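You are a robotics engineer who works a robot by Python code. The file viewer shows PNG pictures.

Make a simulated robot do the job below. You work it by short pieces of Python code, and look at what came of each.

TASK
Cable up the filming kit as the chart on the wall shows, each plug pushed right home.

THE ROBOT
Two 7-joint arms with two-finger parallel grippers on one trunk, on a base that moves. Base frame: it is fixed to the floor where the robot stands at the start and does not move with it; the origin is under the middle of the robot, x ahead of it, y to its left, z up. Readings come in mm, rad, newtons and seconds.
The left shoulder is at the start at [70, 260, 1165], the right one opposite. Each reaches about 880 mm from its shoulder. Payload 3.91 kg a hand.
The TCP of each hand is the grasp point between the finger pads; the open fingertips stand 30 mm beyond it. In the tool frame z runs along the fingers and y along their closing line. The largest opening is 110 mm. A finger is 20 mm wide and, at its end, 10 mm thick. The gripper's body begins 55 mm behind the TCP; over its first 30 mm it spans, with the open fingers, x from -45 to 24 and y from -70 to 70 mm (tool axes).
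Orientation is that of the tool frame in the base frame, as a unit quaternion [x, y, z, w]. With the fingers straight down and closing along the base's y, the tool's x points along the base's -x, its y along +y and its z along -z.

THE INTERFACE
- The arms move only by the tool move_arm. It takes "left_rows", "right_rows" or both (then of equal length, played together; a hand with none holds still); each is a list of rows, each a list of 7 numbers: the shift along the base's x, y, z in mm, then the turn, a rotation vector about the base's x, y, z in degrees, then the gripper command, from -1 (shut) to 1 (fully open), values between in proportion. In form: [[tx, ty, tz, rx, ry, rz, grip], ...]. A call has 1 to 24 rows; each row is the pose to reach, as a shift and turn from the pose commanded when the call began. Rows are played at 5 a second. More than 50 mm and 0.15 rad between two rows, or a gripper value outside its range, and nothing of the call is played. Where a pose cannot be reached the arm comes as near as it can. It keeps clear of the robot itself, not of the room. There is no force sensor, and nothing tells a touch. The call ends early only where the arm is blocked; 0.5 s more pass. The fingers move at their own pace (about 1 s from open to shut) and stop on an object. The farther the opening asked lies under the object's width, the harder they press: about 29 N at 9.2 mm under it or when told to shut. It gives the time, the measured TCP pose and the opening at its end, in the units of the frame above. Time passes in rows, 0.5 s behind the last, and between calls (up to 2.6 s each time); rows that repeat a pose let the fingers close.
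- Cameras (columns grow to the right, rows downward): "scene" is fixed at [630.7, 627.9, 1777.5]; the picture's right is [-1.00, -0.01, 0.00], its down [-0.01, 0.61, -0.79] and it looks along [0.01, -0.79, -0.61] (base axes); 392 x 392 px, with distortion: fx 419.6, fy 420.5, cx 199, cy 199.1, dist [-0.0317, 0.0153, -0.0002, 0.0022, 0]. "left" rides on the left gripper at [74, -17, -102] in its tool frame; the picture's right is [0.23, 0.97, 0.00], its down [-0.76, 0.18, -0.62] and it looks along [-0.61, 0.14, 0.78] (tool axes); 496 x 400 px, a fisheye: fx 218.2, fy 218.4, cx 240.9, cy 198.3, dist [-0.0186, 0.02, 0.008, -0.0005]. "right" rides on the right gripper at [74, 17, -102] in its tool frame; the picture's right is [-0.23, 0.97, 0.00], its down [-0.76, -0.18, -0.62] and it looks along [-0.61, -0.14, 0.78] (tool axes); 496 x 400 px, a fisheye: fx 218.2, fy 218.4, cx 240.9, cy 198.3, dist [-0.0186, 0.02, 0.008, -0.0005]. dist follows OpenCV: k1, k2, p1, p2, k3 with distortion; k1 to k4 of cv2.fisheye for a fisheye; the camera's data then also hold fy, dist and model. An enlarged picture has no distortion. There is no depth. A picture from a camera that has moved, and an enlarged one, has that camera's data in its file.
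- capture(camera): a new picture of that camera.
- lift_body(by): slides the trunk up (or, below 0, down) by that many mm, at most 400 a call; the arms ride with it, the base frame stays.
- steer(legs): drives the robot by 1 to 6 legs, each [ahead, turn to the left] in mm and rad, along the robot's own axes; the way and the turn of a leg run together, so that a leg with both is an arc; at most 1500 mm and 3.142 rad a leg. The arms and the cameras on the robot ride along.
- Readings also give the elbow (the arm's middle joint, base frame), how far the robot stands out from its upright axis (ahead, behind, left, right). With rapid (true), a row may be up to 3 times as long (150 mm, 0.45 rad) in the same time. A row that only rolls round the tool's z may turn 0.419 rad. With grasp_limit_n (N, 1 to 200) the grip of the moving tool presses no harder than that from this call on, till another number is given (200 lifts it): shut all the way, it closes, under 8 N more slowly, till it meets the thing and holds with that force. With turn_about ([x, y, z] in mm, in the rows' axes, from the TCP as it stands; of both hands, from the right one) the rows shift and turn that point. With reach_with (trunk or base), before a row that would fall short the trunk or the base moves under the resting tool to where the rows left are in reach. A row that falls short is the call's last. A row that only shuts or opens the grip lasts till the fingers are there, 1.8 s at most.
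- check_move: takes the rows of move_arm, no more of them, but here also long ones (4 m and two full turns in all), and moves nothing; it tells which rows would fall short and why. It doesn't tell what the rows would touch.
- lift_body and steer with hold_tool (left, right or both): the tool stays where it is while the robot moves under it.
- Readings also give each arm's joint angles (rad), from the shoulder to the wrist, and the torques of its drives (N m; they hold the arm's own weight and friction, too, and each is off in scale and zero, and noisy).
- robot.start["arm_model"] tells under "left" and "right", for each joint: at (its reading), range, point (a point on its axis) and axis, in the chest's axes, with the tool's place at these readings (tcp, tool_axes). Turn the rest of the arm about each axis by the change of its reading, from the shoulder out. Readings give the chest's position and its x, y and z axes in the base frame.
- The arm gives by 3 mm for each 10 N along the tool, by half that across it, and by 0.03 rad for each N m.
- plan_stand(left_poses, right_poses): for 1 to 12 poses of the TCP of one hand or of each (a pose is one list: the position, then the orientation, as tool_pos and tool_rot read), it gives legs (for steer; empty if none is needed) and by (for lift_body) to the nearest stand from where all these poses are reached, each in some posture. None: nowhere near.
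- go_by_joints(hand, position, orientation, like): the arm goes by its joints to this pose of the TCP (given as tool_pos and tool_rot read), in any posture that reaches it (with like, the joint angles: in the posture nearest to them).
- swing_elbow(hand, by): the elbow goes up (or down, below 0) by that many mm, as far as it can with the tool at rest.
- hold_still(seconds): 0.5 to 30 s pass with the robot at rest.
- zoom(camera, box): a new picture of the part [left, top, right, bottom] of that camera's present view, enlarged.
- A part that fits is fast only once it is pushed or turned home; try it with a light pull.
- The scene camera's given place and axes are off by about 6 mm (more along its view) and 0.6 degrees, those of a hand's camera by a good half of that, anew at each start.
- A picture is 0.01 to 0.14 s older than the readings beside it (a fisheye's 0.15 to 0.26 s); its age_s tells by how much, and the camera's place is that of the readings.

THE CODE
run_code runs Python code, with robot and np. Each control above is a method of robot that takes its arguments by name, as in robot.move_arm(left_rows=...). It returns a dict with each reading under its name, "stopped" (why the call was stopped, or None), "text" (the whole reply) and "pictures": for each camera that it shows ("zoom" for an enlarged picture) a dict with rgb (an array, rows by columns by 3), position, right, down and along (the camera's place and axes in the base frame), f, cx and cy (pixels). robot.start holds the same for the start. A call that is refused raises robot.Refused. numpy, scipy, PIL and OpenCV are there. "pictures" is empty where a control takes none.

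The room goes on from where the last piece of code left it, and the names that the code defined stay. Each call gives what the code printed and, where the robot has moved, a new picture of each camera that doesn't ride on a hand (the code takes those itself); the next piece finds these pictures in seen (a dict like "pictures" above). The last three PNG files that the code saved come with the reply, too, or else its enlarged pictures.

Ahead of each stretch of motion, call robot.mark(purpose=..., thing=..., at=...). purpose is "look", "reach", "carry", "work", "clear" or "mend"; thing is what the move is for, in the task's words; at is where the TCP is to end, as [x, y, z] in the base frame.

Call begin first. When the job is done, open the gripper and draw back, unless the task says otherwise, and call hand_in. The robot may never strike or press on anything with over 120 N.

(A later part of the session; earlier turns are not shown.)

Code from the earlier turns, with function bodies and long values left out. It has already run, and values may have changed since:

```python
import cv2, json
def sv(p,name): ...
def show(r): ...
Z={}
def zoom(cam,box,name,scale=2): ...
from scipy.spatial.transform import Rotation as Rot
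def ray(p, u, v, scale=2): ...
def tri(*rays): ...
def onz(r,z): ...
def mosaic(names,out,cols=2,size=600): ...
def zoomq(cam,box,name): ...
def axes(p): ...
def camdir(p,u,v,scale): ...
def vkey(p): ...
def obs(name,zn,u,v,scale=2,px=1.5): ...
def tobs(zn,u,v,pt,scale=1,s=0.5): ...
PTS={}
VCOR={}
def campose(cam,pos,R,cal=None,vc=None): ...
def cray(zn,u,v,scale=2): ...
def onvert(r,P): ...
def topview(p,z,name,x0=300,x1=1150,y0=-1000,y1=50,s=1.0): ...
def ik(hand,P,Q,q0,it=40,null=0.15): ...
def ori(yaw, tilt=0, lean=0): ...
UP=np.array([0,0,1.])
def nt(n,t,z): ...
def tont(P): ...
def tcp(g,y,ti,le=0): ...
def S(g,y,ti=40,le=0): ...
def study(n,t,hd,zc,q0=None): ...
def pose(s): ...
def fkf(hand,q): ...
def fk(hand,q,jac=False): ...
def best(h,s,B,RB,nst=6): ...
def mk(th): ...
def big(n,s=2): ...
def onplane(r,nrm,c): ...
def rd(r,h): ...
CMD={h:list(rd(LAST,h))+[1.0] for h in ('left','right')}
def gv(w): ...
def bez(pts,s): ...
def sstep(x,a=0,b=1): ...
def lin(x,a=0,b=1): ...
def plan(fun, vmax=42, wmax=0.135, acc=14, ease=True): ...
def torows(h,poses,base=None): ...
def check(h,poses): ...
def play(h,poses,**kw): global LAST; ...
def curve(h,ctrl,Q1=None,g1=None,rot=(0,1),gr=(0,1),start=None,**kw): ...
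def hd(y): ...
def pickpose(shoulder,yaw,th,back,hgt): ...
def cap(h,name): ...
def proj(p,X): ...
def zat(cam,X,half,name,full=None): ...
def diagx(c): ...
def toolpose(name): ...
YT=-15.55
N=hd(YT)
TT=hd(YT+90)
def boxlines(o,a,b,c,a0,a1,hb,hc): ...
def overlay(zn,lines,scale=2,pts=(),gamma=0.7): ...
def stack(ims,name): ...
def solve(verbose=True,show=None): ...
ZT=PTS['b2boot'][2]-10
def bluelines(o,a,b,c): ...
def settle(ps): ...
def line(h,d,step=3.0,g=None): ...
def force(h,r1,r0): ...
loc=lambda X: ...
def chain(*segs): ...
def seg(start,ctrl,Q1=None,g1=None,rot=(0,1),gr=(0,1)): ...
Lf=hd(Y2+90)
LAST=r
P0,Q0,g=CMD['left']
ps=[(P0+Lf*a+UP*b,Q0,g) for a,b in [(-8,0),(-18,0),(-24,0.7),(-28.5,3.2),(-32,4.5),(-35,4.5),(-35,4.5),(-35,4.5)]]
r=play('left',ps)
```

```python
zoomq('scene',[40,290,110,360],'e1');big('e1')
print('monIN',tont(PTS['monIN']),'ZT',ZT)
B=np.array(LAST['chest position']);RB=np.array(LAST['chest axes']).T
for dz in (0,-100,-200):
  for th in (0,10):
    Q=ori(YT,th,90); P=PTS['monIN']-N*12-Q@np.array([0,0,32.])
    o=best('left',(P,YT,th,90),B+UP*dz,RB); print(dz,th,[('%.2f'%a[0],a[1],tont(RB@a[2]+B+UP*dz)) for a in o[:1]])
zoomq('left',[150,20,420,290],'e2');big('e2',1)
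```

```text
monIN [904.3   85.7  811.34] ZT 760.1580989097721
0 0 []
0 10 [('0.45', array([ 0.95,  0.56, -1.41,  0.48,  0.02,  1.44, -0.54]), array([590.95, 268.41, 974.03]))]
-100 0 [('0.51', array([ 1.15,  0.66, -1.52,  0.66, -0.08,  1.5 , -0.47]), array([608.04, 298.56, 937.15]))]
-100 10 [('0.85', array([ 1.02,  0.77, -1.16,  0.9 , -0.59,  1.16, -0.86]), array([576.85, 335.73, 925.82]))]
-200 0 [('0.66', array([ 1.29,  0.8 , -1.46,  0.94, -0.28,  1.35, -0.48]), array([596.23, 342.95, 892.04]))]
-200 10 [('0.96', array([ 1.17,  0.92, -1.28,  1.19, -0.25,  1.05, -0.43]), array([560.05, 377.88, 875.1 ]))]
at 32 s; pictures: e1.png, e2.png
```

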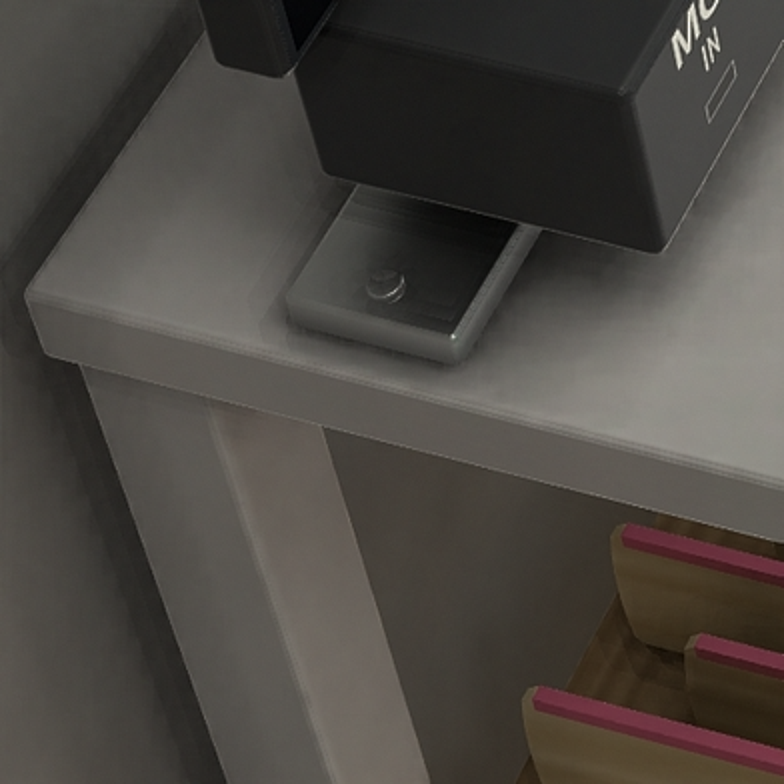

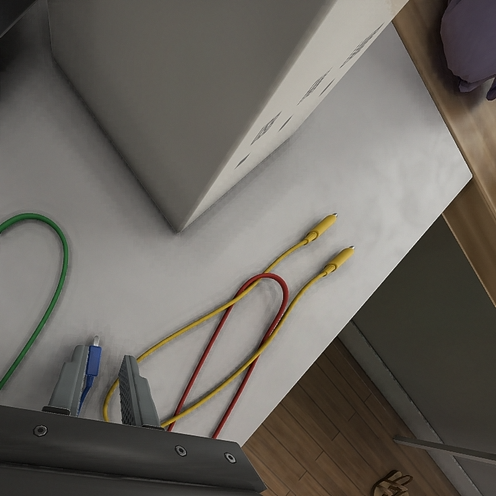

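```python
for u,v in [(30,300),(400,388),(780,482)]: print('edge',tont(onz(cray('e1',u,v),ZT-1)))
print('rail corner',tont(onz(cray('e1',457,361),ZT)))
c=onz(cray('e1',457,361),ZT); print('rail top',onvert(cray('e1',455,338),c)[2])
# plug pose now
W=np.array([onz(cray('M5a',u,v),ZT+19.3) for u,v in [(275,388),(430,412),(380,782),(225,755)]]); print(W,np.linalg.norm(W-np.roll(W,1,0),axis=1))
print(W.mean(0),np.degrees(np.arctan2(*((W[0]+W[1]-W[2]-W[3])[[1,0]]))),loc(W.mean(0)))
print(CMD['left'][0],toolpose('M5')[0],rd(LAST,'left')[0])
zoomq('scene',[0,250,140,392],'e3');big('e3',1)
```

```text
edge [1076.16  161.55  759.16]
edge [967.82 160.07 759.16]
edge [859.98 159.6  759.16]
rail corner [957.01 149.13 760.16]
rail top 769.3580749363663
[[ 648.36 -392.24  779.46]
 [ 638.38 -395.75  779.46]
 [ 630.12 -371.74  779.46]
 [ 640.37 -368.61  779.46]] [24.95 10.59 25.39 10.72]
[ 639.31 -382.08  779.46] -71.16826786412196 [ 2.32 -9.78 19.3 ]
[ 626.43 -368.85  808.47] [ 626.39 -369.14  807.54] [ 626.6 -369.1  806.8]
at 32 s; pictures: e3.png
```

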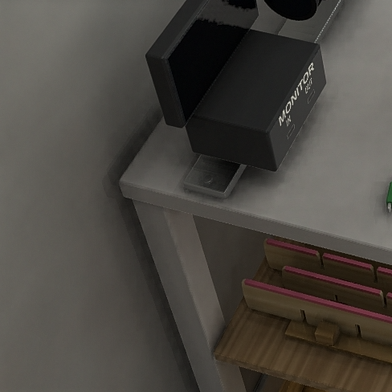

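```python
Y2=-71.5; Lf=hd(Y2+90)
sh2=W.mean(0)+hd(Y2)*12.6+Lf*1.0
Pg,Qg=pickpose(sh2,Y2,10,23.8,9.3); Pg=Pg+np.array([0,0.4,0.6])
P0,Q0,g=CMD['left']; FT=np.array([0,0,30.])
F0=P0+Q0@FT; F1=Pg+Qg@FT; rv=Rot.from_matrix(Qg@Q0.T).as_rotvec()
def f(s):
    Q=Rot.from_rotvec(rv*s).as_matrix()@Q0; return bez([F0,F0+Lf*8,F1+UP*4,F1],s)-Q@FT,Q,gv(28-6*s)
ps=plan(f); ps+=[(Pg,Qg,-1.)]
robot.mark(purpose='reach',thing='second blue plug',at=[float(x) for x in Pg])
r=play('left',ps)
p=cap('left','M6'); sv(p,'l.png'); zoomq('left',[205,115,275,185],'M6a');big('M6a')
zat('right',[640,-382,770],10,'M6r');zat('left',PTS['y1boot']*.5+PTS['y2tip']*.5,22,'M6c',p);mosaic(['M6r','M6c'],'m.png',2,496)
```

```text
left rows 7 at [ 637.1 -375.1  801.9] err [-1.07  0.04  0.56] rot err deg [ 0.07 -0.11 -0.27] w 10.0 q [ 1.47  0.06 -1.78  1.54 -1.21 -0.2  -1.  ] tq [22.4  -1.83  5.84 -0.01  0.33  0.03 -0.15]
at 34 s; pictures: scene, l.png, M6a.png, m.png
```

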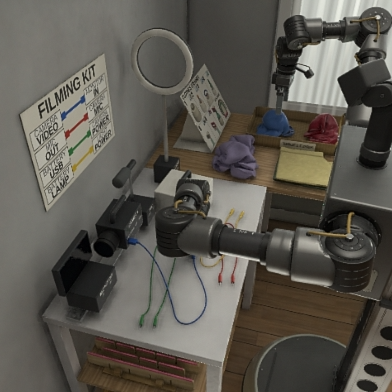

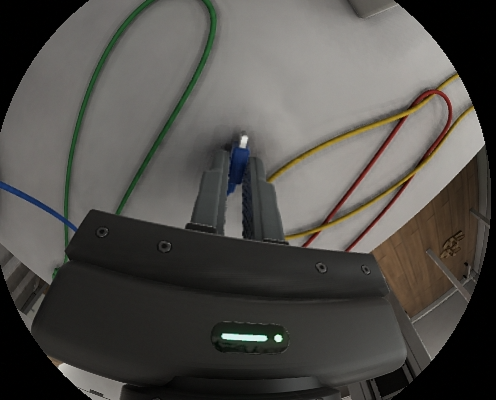

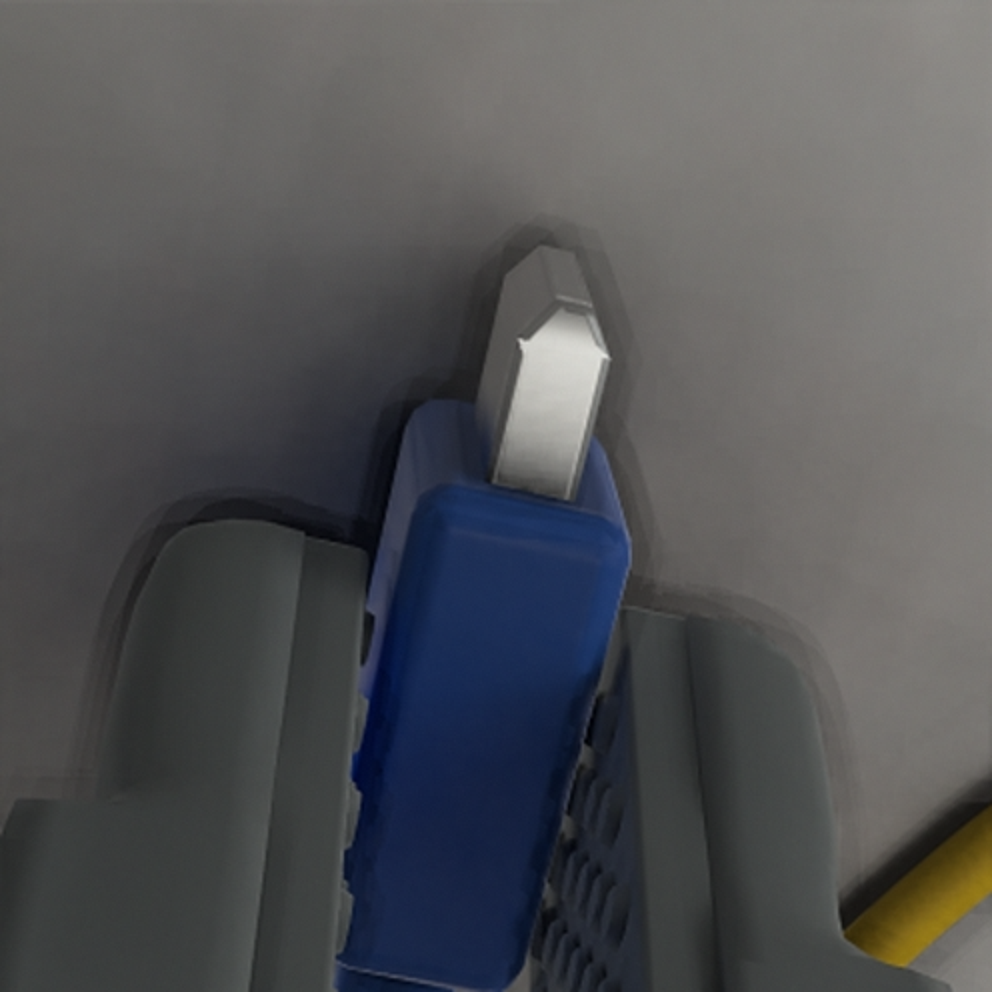

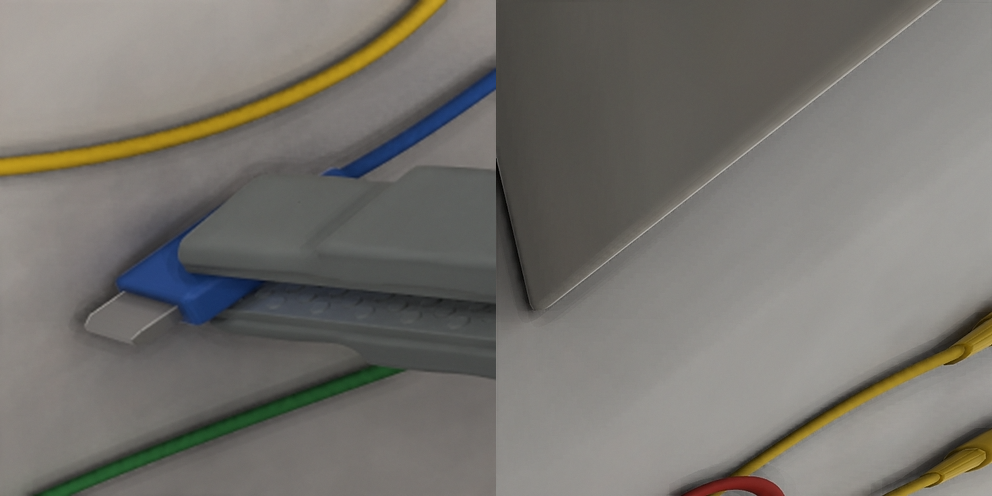

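```python
Pe,Qe=toolpose('M6'); print(Pe-CMD['left'][0])
tt=onz(cray('M6a',565,277),ZT+10); TIP=Qe.T@(tt-Pe); print('TIP',TIP); AX=Qe.T@hd(Y2); print(AX)
TIP[1]=0
Q1=ori(YT,10,90); T1=PTS['monIN']-N*45
P0,Q0,g=CMD['left']; T0=P0+Q0@TIP; rv=Rot.from_matrix(Q1@Q0.T).as_rotvec()
def f(s):
    Q=Rot.from_rotvec(rv*lin(s,0.06,0.8)).as_matrix()@Q0
    return bez([T0,T0+UP*130,nt(740,-30,900),nt(800,90,900),T1+UP*40-N*25+TT*3,T1],s)-Q@TIP,Q,-1.
ps=plan(f)
def corners(P,Q):
    return np.array([P+Q@np.array([x,y,z]) for x in(-23,23) for y in(-56,56) for z in(-55,-85)])
for P,Q,g_ in ps:
    cam=P+Q@np.array([74,-17,-102]); c=corners(P,Q); c=c[np.lexsort((c@TT,np.round(c[:,2],0)))][0]
    print(tont(P+Q@TIP),tont(cam),tont(c))
print(len(ps),check('left',ps+[(ps[-1][0]+N*62,Q1,-1.)]))
```

```text
[-1.17  0.32  0.51]
TIP [23.33  0.34 36.33]
[ 0.98 -0.    0.18]
[ 731.84 -213.4   785.56] [ 760.42 -225.33  930.59] [ 651.02 -193.82  867.46]
[ 732.44 -204.79  812.45] [ 763.69 -211.48  957.27] [ 744.36 -119.67  891.42]
[ 733.96 -188.62  834.77] [ 772.98 -178.58  977.49] [745.04 -95.24 903.92]
[ 736.57 -166.96  852.14] [ 782.27 -140.11  990.65] [745.84 -66.44 910.75]
[ 740.37 -141.5   865.29] [791.56 -98.06 997.52] [746.89 -35.08 912.8 ]
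[ 745.39 -113.76  874.81] [800.77 -54.22 998.83] [748.25  -2.79 910.87]
[751.59 -85.1  881.22] [809.8  -10.19 995.2 ] [749.94  29.03 905.65]
[758.85 -56.66 884.91] [818.48  32.62 987.22] [751.93  59.15 897.74]
[767.03 -29.43 886.23] [826.66  72.97 975.4 ] [754.17  86.57 887.66]
[775.95  -4.21 885.44] [834.15 109.85 960.24] [756.56 110.49 875.87]
[785.41  18.36 882.76] [840.77 142.44 942.19] [759.01 130.28 862.78]
[795.19  37.83 878.38] [846.35 170.12 921.7 ] [761.42 145.56 848.74]
[805.07  53.93 872.48] [850.73 192.47 899.2 ] [763.7  156.1  834.08]
[814.84  66.55 865.2 ] [853.81 209.3  875.13] [765.76 161.89 819.1 ]
[824.31  75.77 856.73] [855.5  220.59 849.93] [767.53 163.13 804.12]
[837.9   83.89 841.88] [863.78 228.92 824.88] [776.41 165.79 785.88]
[852.56  86.27 821.85] [878.44 231.3  804.85] [791.07 168.17 765.85]
[859.3   85.7  811.34] [885.18 230.73 794.34] [797.82 167.6  755.34]
18 every row is in reach
at 34 s; pictures: scene
```

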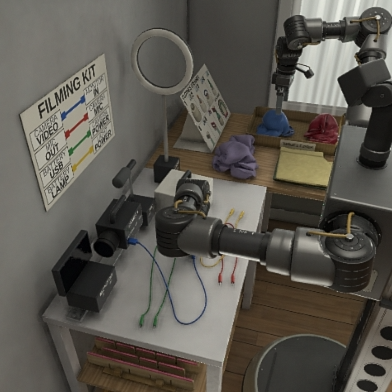

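```python
def settle(ps,n=2): return ps+[ps[-1]]*n
robot.mark(purpose='carry',thing='blue plug to monitor IN',at=[float(x) for x in ps[-1][0]])
r=play('left',settle(ps))
p=cap('left','M7'); sv(p,'l.png')
zat('left',PTS['monIN']-N*18,45,'M7a',p);big('M7a')
zat('scene',PTS['monIN']-N*35,16,'M7s');zat('right',PTS['monIN']-N*35,12,'M7r');stack([overlay('M7s',[],2),overlay('M7r',[],2)[100:884,100:884]],'m.png')
```

```text
left rows 20 at [ 830.8 -110.4  811.4] err [-0.32 -1.02  0.06] rot err deg [-0.08 -0.08 -0.2 ] w 9.9 q [ 0.82  0.78 -1.2   0.95 -0.36  1.19 -0.87] tq [19.46 12.4   4.67  3.42  0.71  0.93 -0.06]
at 38 s; pictures: scene, l.png, M7a.png, m.png
```

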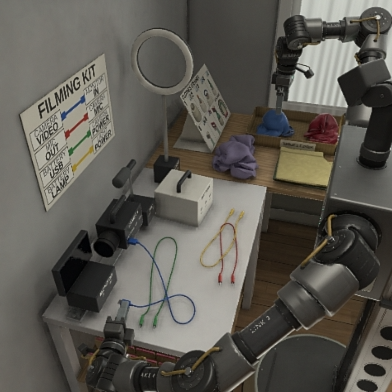

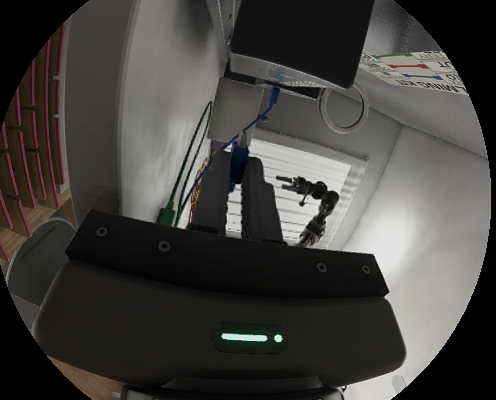

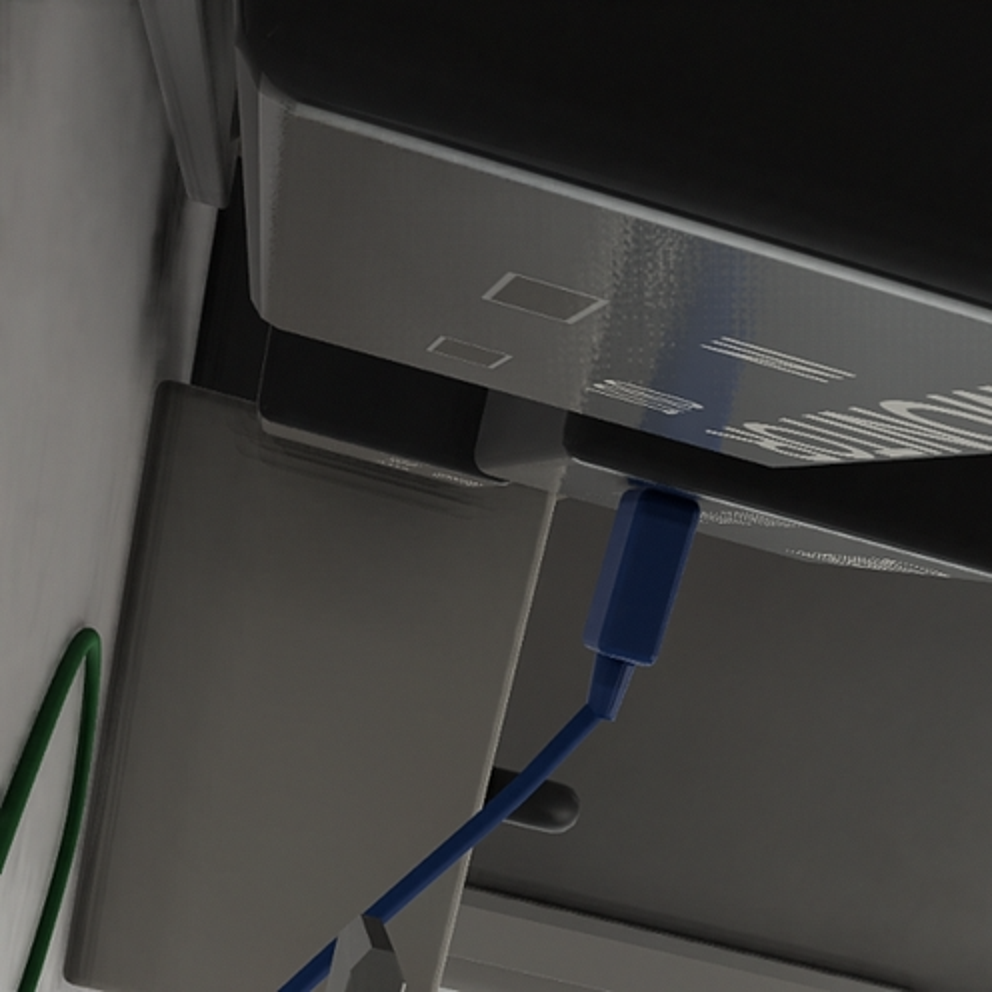

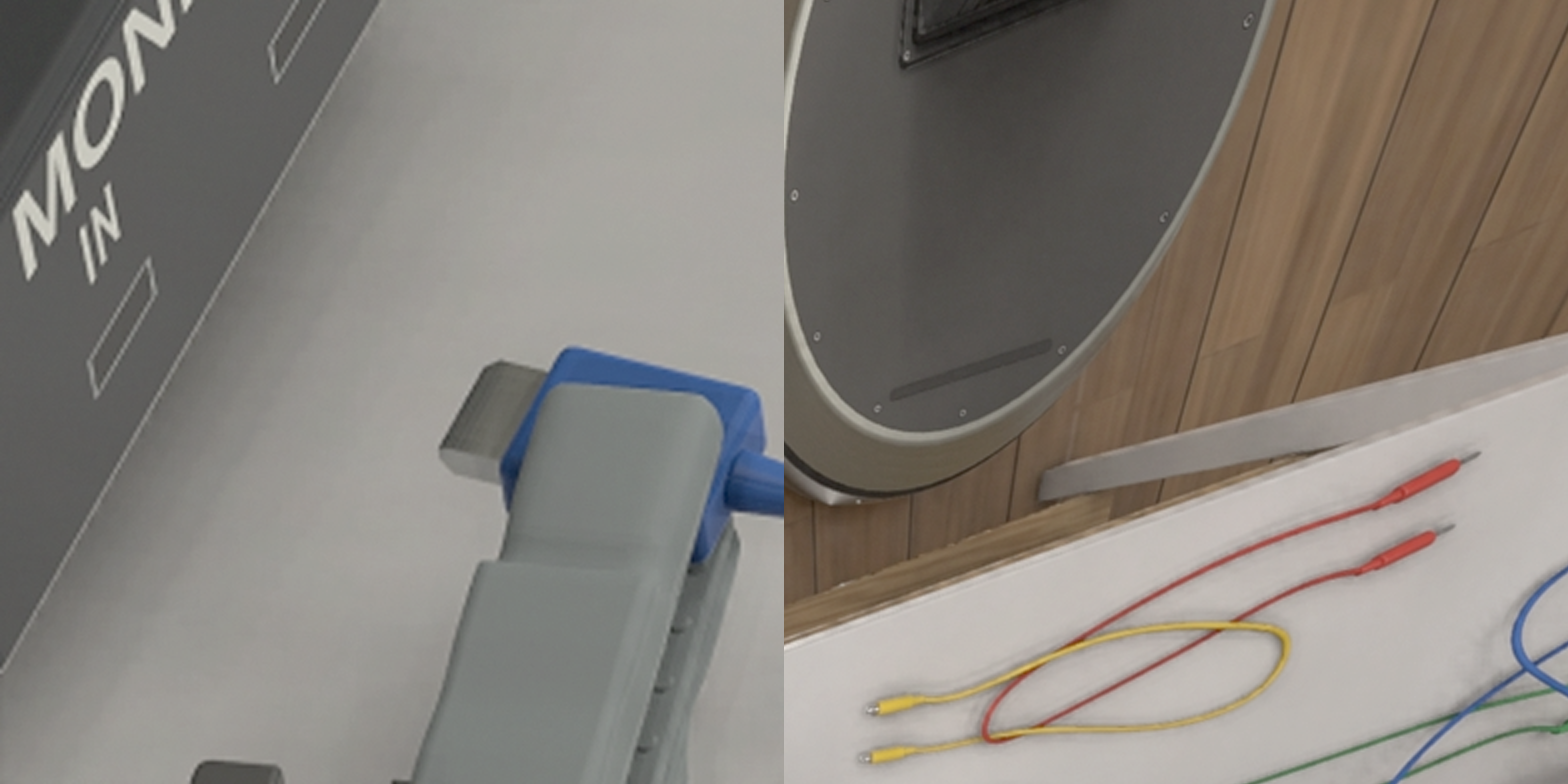

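```python
obs('monIN','M7a',*diagx([(511,271),(611,301),(571,325),(481,298)]));obs('monOUT','M7a',*diagx([(442,336),(514,357),(497,371),(426,350)]))
obs('monIN','M7s',*diagx([(87,366),(150,257),(158,291),(96,400)]))
solve(show=['monIN','monOUT'])
Pe,Qe=toolpose('M7'); print(Pe-CMD['left'][0],Rot.from_matrix(Qe@CMD['left'][1].T).as_rotvec(degrees=True),VCOR[vkey(Z['M7'])])
print('tip-socket (n,t,z)',tont(Pe+Qe@TIP-PTS['monIN']),'axis',tont(Qe@AX))
a=Qe@AX; c=Qe[:,1]; b=np.cross(a,c); o=Pe+Qe@TIP
Ls=bluelines(o,a,b,c)
zoomq('left',[205,115,275,185],'M7b');zat('scene',PTS['monIN']-N*62,10,'M7t')
stack([overlay('M7b',Ls,2,gamma=0.5)],'m2.png');stack([overlay('M7t',Ls,2),overlay('M7t',[],2)],'m.png')
```

```text
cost 23.1 n 117
scene [ 7.7   0.33 -2.93  2.08 13.34  5.81] +- [2.75 2.3  1.79 1.65 1.98 1.51]
left [ 2.47 -0.9  -0.24 -1.14  1.97 -2.51] +- [0.31 0.39 0.55 1.96 1.43 1.69]
right [-2.23  2.54 -0.54  0.11 -1.85 -3.55] +- [0.44 0.48 0.65 2.34 1.87 1.91]
monIN [ 893.63 -159.55  811.48] +- [0.58 0.82 0.65] res mm [0.11 0.02 0.02 0.07]
monOUT [ 880.26 -207.87  811.49] +- [0.57 0.8  0.66] res mm [0.03 0.05 0.04]
[ 0.3  -0.39 -1.06] [-0.14 -0.06 -0.13] [ 0.37 -0.05 -0.07  0.05 -0.01  0.07]
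tip-socket (n,t,z) [-44.07  -0.52  -1.08] axis [ 1. -0. -0.]
at 38 s; pictures: m2.png, m.png
```

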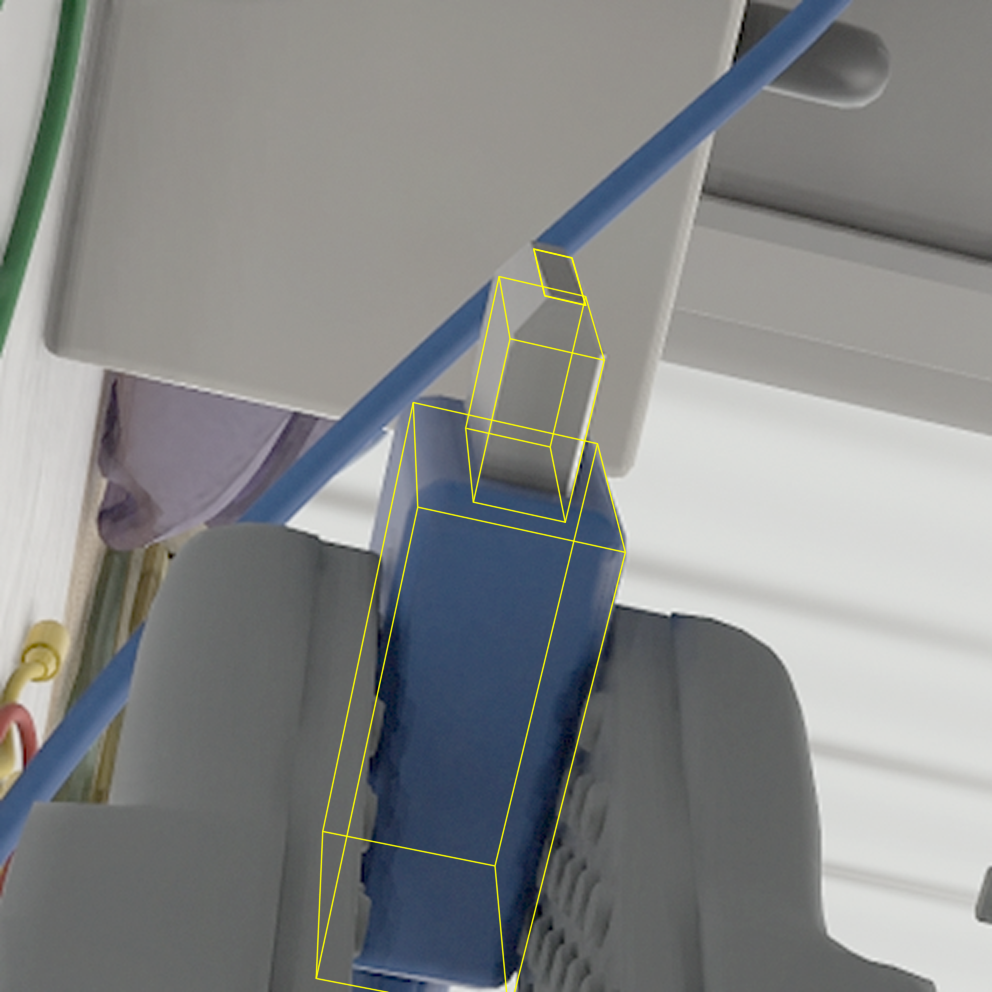

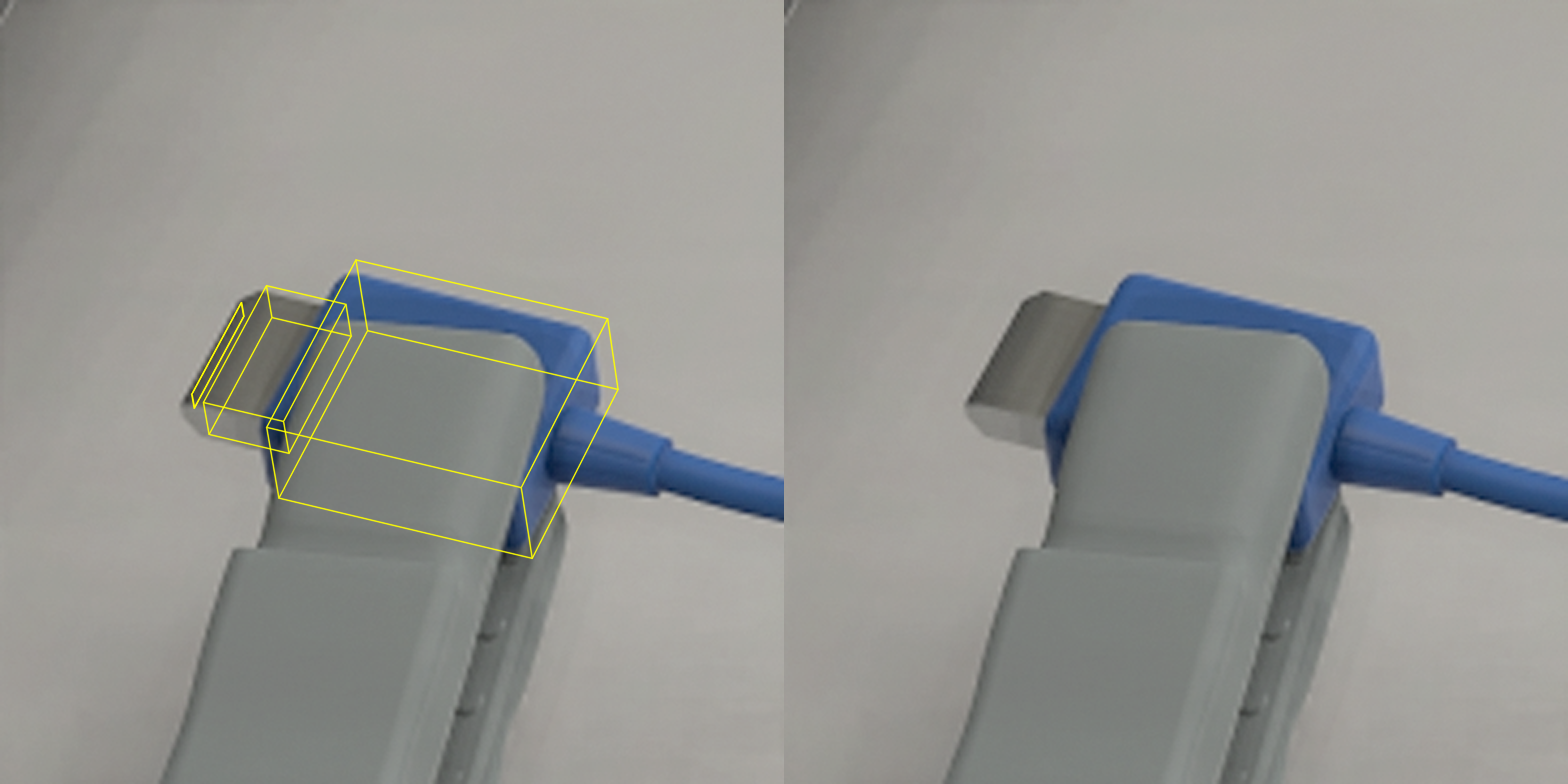

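```python
TIP=TIP+Qe.T@nt(0.5,0.6,0)
P0=CMD['left'][0]; P1=P0+nt(41,0,1.1)
ps=settle(curve('left',[P0+nt(20,0,1.1),P1],vmax=20))
robot.mark(purpose='carry',thing='blue plug to monitor IN',at=[float(x) for x in P1])
r=play('left',ps); rfree=r
p=cap('left','M8'); sv(p,'l.png');zoomq('left',[205,115,275,185],'M8b');zat('scene',PTS['monIN']-N*14,10,'M8t')
Pe,Qe=toolpose('M8'); print('tip-socket (n,t,z) by readings',tont(Pe+Qe@TIP-PTS['monIN']),tont(rd(r,'left')[0]+Qe@TIP-PTS['monIN']),'axis',tont(Qe@AX))
def bluelines(o,a,b,c): return boxlines(o,a,b,c,-9.5,-2,7,2.3)+boxlines(o,a,b,c,-34.5,-9.5,9.7,4.9)+boxlines(o,a,b,c,0,0,5.5,1)
Ls=bluelines(PTS['monIN']-N*2.5,N,TT,UP)
stack([overlay('M8t',Ls,2),overlay('M8t',[],2)],'m.png');stack([overlay('M8b',[],2,gamma=0.5)],'m2.png')
```

```text
left rows 6 at [ 870.1 -120.   811.6] err [-0.52  0.37 -0.84] rot err deg [-0.08 -0.08 -0.2 ] w 9.9 q [ 0.94  0.65 -1.32  0.65 -0.33  1.35 -0.84] tq [22.2   8.19  3.73  1.64  0.79  1.09 -0.06]
tip-socket (n,t,z) by readings [-3.76  0.35 -0.52] [-3.55  0.61  0.13] axis [ 1.   -0.   -0.01]
at 39 s; pictures: scene, l.png, m.png, m2.png
```

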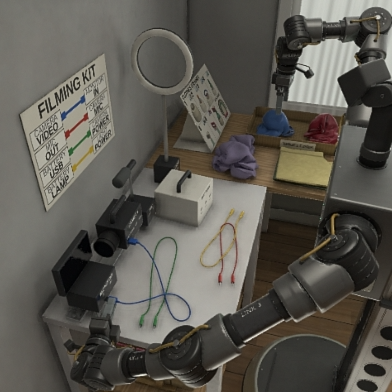

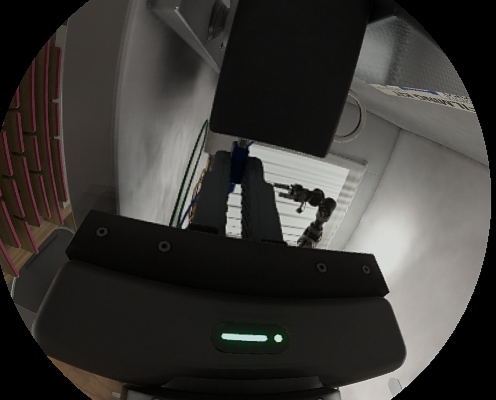

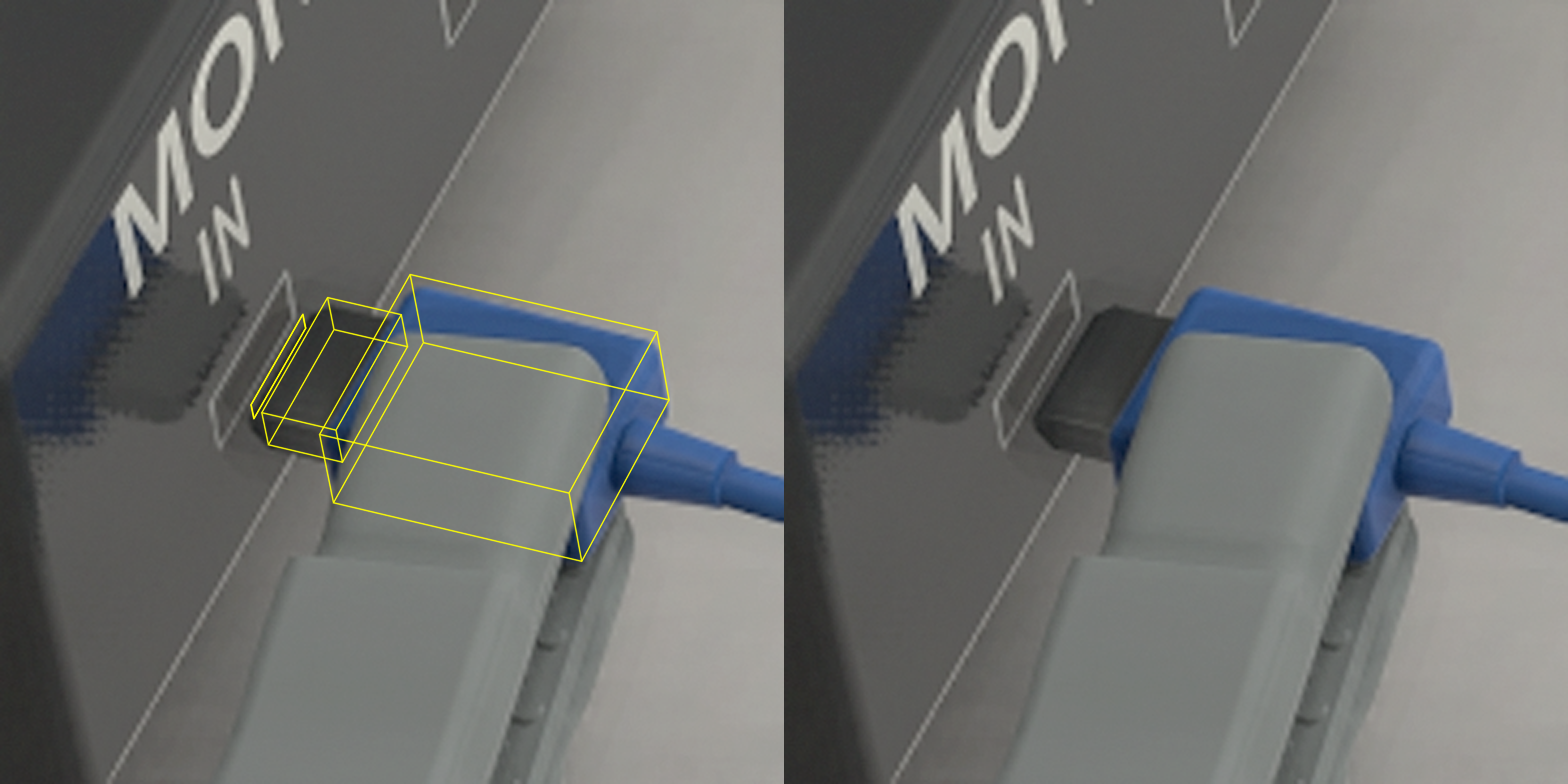

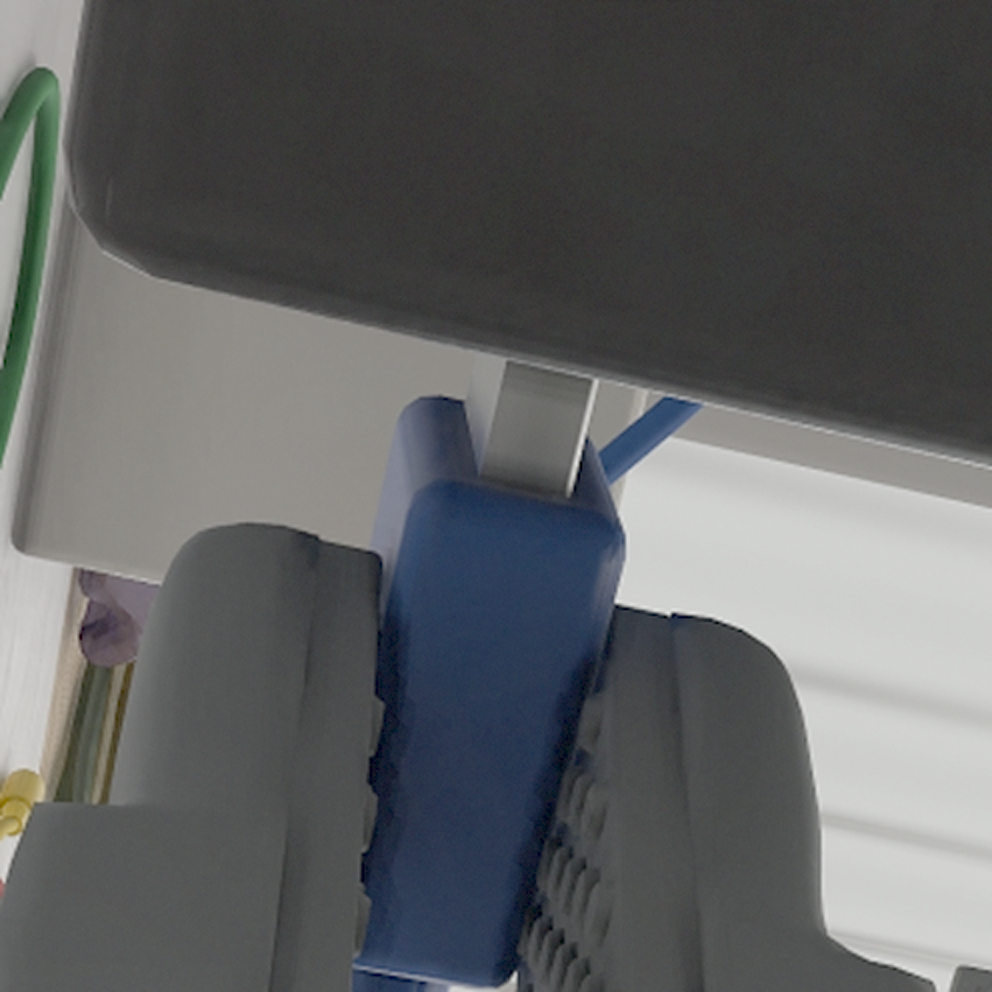

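```python
print([tont(onplane(cray('M7a',u,v),TT,128)) for u,v in [(240,5),(238,35)]])
print([tont(onplane(cray('M8b',u,v),TT,128)) for u,v in [(84,5),(76,70),(68,135)]])
zoomq('left',[195,60,245,140],'M8c');zoomq('left',[320,80,380,165],'M8d')
a=(255*(Z['M7a']['rgb']/255.)**0.5).astype(np.uint8)[:100,80:180]; b=(255*(Z['M8b']['rgb']/255.)**0.5).astype(np.uint8)[:100,0:100]
stack([cv2.resize(a,None,fx=6,fy=6,interpolation=cv2.INTER_CUBIC),cv2.resize(b,None,fx=6,fy=6,interpolation=cv2.INTER_CUBIC)],'m.png')
print('bat corner',[tont(onplane(cray(z,u,v),TT,-345)) for z,u,v in [('M7b',47,345),('M8b',13,545)]])
```

```text
[array([906.44, 128.  , 790.24]), array([905.37, 128.  , 790.36])]
[array([912.55, 128.  , 789.17]), array([910.48, 128.  , 789.23]), array([908.37, 128.  , 789.29])]
bat corner [array([ 742.63, -345.  ,  760.08]), array([ 741.26, -345.  ,  759.81])]
at 39 s; pictures: m.png
```

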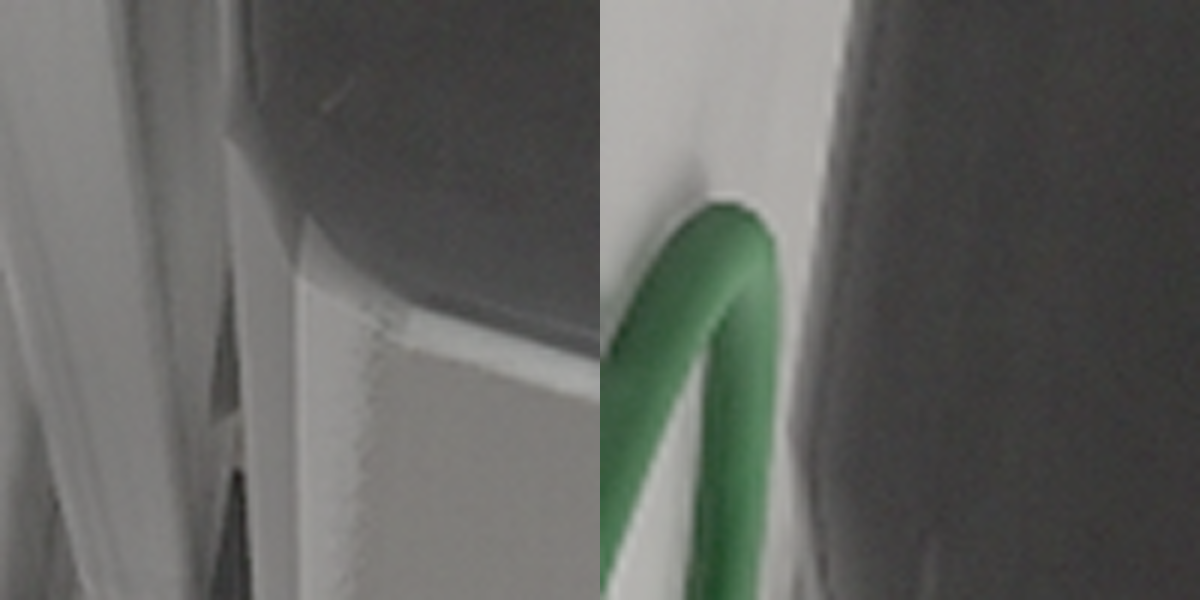

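```python
print(tont(onplane(cray('M7a',235,43),TT,126)),tont(onplane(cray('M8b',63.5,145),TT,126)))
```

```text
[905.4  126.   790.19] [907.64 126.   789.06]
at 39 s; pictures: none, as the robot has not moved
```

```python
P0,Q0,_=CMD['left']
ps=[(P0+nt(n_,-0.9,-0.2),Q0,-1.) for n_ in (1.5,4,7,10,12.5,14.7,16.5,16.5,16.5)]
robot.mark(purpose='work',thing='blue plug into monitor IN',at=[float(x) for x in ps[-1][0]])
r=play('left',ps)
print(tont(rd(r,'left')[0]-CMD['left'][0]),'F',force('left',r,rfree))
zoomq('left',[205,115,275,185],'M9b');zat('scene',PTS['monIN']-N*14,10,'M9t')
Ls=bluelines(PTS['monIN']+N*9.5,N,TT,UP)
stack([overlay('M9t',Ls,2),overlay('M9t',[],2)],'m.png');stack([overlay('M9b',[],1,gamma=0.5)],'m2.png')
```

```text
left rows 9 at [ 881.4 -122.9  812.8] err [-4.87  2.76  0.56] rot err deg [ 0.33  0.15 -0.61] w 9.9 q [ 0.98  0.57 -1.39  0.48 -0.29  1.45 -0.8 ] tq [27.79  8.72  5.02 -1.28  1.36 -1.37 -0.14]
[-5.43  1.36  0.56] F [13.9   0.66 -2.17]
at 41 s; pictures: scene, m.png, m2.png
```

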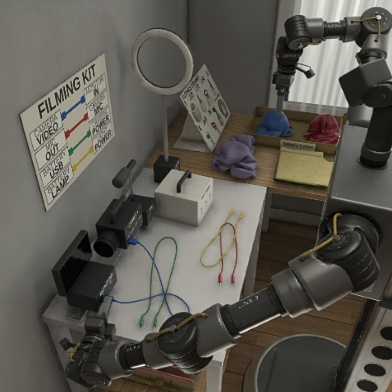

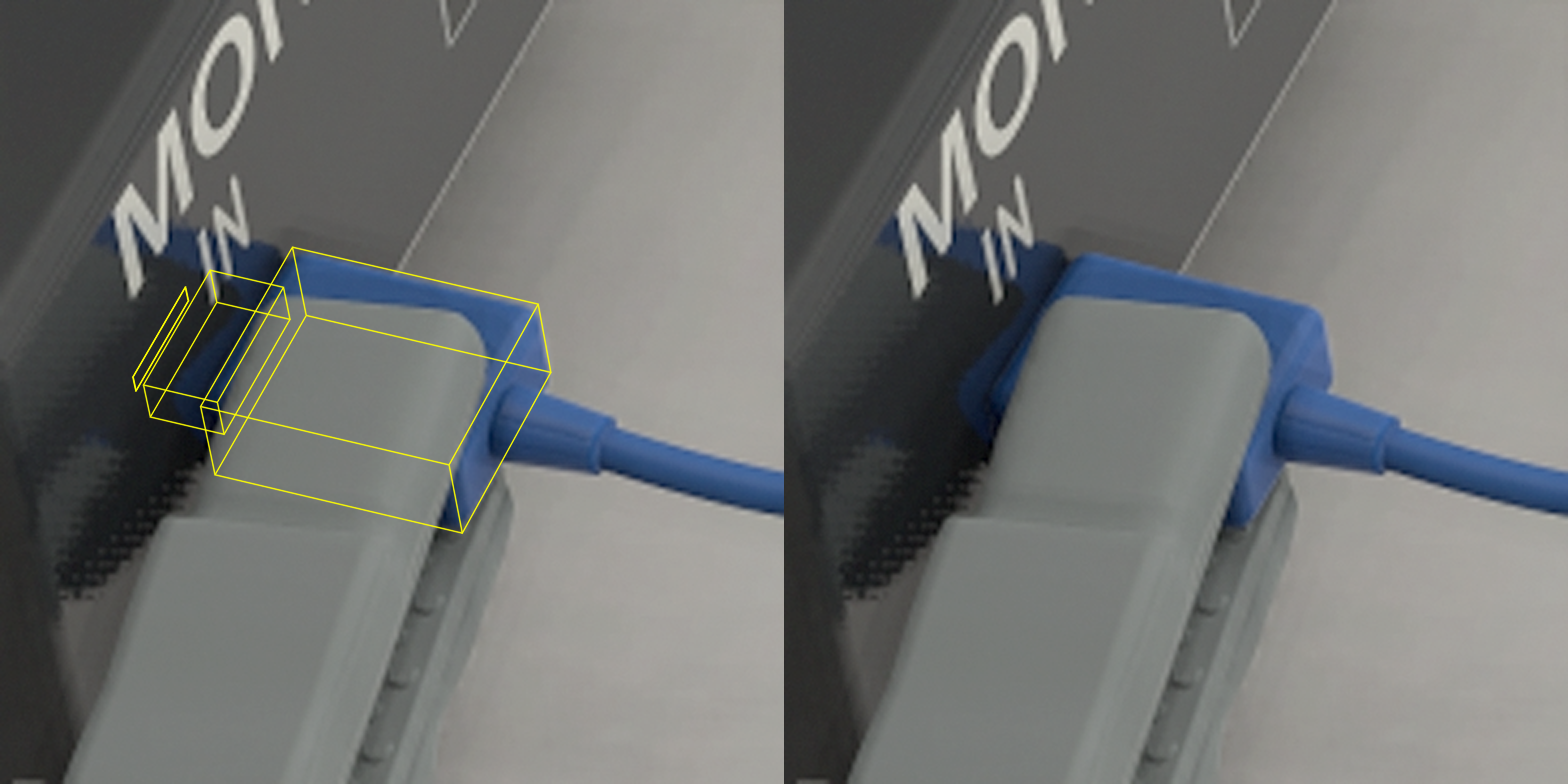

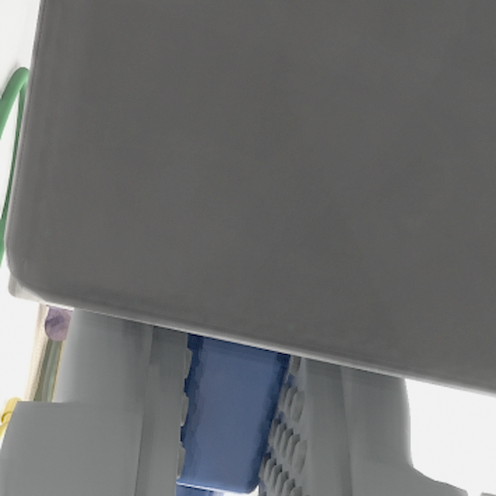

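```python
r=play('left',settle(line('left',N*2.4,1.2),1))
print(tont(rd(r,'left')[0]-CMD['left'][0]),'F',force('left',r,rfree))
zat('scene',PTS['monIN']-N*14,10,'M10t')
stack([overlay('M9t',[],2),overlay('M10t',[],2)],'m.png')
def shift(a,b,box):
    A=cv2.cvtColor(Z[a]['rgb'].astype(np.uint8),cv2.COLOR_RGB2GRAY).astype(np.float32);B=cv2.cvtColor(Z[b]['rgb'].astype(np.uint8),cv2.COLOR_RGB2GRAY).astype(np.float32)
    x0,y0,x1,y1=box; m=cv2.matchTemplate(B,A[y0:y1,x0:x1],cv2.TM_CCOEFF_NORMED); _,c,_,(x,y)=cv2.minMaxLoc(m)
    f=lambda l,c_,r_:0.5*(l-r_)/(l-2*c_+r_)
    return np.array([x-x0+f(m[y,x-1],m[y,x],m[y,x+1]),y-y0+f(m[y-1,x],m[y,x],m[y+1,x])]),c
print(shift('M9t','M10t',(245,140,310,245)))
```

```text
left rows 4 at [ 881.6 -122.8  812.8] err [-6.98  3.51  0.56] rot err deg [ 0.25  0.07 -1.02] w 9.9 q [ 0.99  0.54 -1.41  0.41 -0.26  1.49 -0.77] tq [30.19  8.59  5.92 -2.14  1.52 -2.37 -0.08]
[-7.67  1.51  0.56] F [19.95  0.5  -2.36]
(array([-0.2 ,  0.76], dtype=float32), 0.9957714080810547)
at 42 s; pictures: scene, m.png
```

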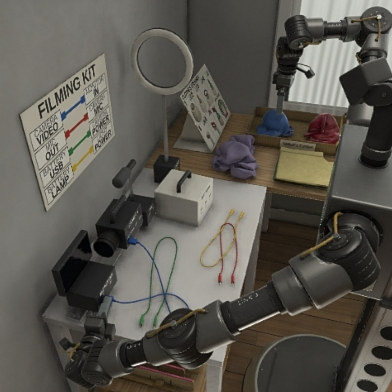

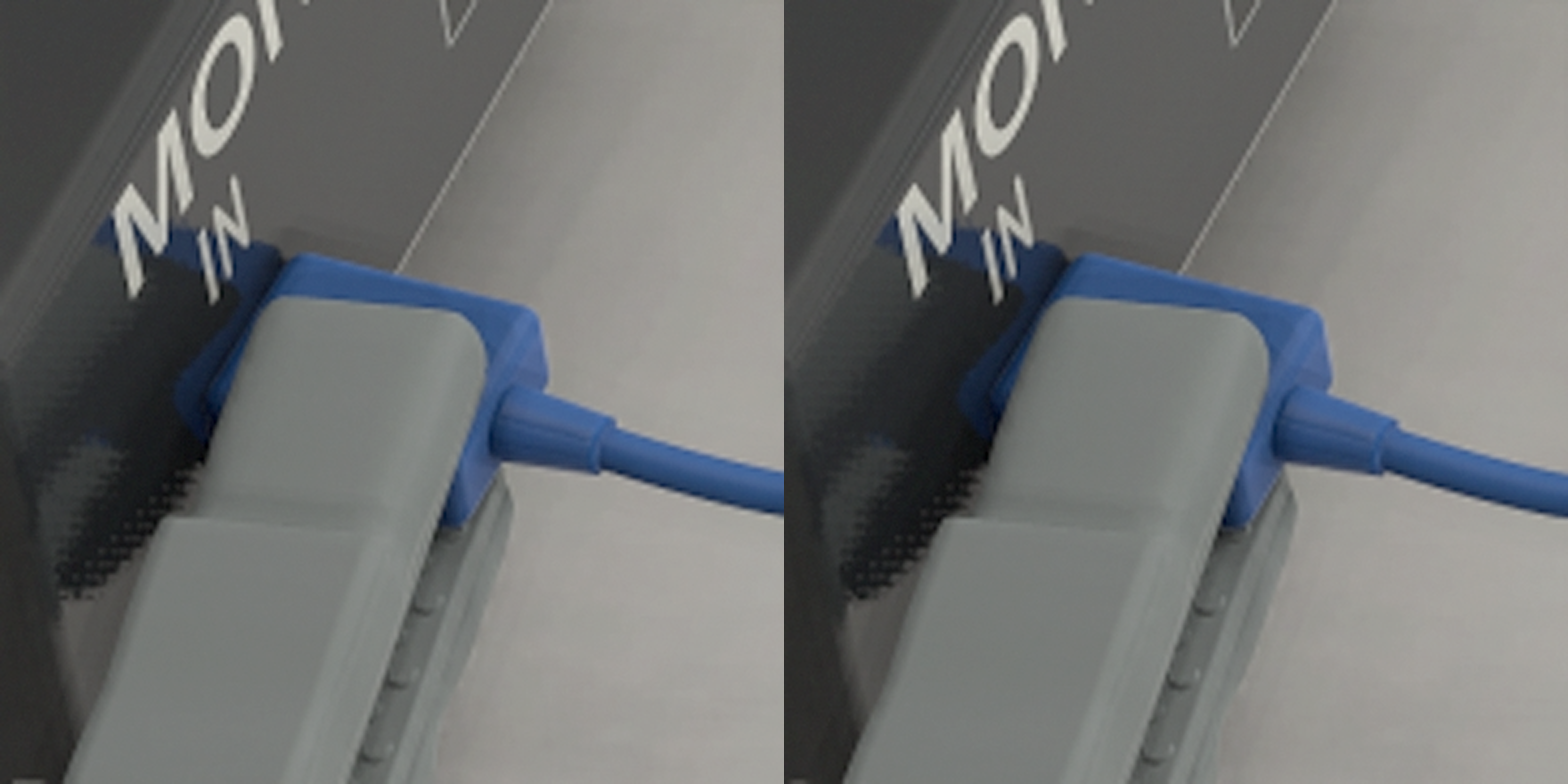

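```python
ps=settle(line('left',-N*8.8,4.4),1)
robot.mark(purpose='work',thing='light pull on blue plug in monitor IN',at=[float(x) for x in ps[-1][0]])
r=play('left',ps); print(tont(rd(r,'left')[0]-CMD['left'][0]),'F',force('left',r,rfree))
zat('scene',PTS['monIN']-N*14,10,'M11t'); print(shift('M10t','M11t',(245,140,310,245)))
zoomq('scene',[105,225,225,345],'t1');stack([overlay('M11t',[],2),overlay('t1',[],2,gamma=1)],'m.png')
print(r['text'])
```

```text
left rows 3 at [ 881.6 -124.   811.7] err [ 1.49 -0.05 -0.54] rot err deg [ 0.4  -0.1   0.12] w 9.9 q [ 0.96  0.6  -1.36  0.54 -0.29  1.4  -0.81] tq [20.41  9.29  2.66  2.    0.49  1.25 -0.16]
[ 1.45  0.35 -0.54] F [-2.9   0.97 -1.33]
(array([ 1.1 , -2.83], dtype=float32), 0.9938806891441345)
time_s: 43.1
left_tool_pos: [881.6, -124.0, 811.7]
left_tool_rot: [0.709, -0.034, -0.033, 0.704]
left_gripper_width: 9.9
left_joint angles: [0.965, 0.597, -1.361, 0.541, -0.295, 1.396, -0.806]
left_joint torques: [20.41, 9.29, 2.66, 2.0, 0.49, 1.25, -0.16]
left_elbow: [646.3, 111.1, 984.8]
right_tool_pos: [314.1, -805.3, 1136.7]
right_tool_rot: [0.176, 0.984, 0.0, 0.001]
right_gripper_width: 110.1
right_joint angles: [-0.017, 2.251, 0.136, 1.969, -1.365, 0.661, 2.094]
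right_joint torques: [9.59, 20.53, 6.06, -2.38, 0.08, -0.06, 0.04]
right_elbow: [73.2, -741.5, 1407.2]
left joints allow a turn about the tool's z of: [2.967, -4.014]
trunk travel left (down, up): [-675.0, 265.0]
robot x, y, heading: [167.2, -191.3, -0.354]
stands out: [716.0, 284.0, 544.0, 634.0]
chest position: [165.7, -191.0, 1165.7]
chest axes: [[0.9381, -0.3465, -0.0006], [0.3465, 0.9381, 0.0004], [0.0004, -0.0005, 1.0]]
at 43 s; pictures: scene, m.png
```

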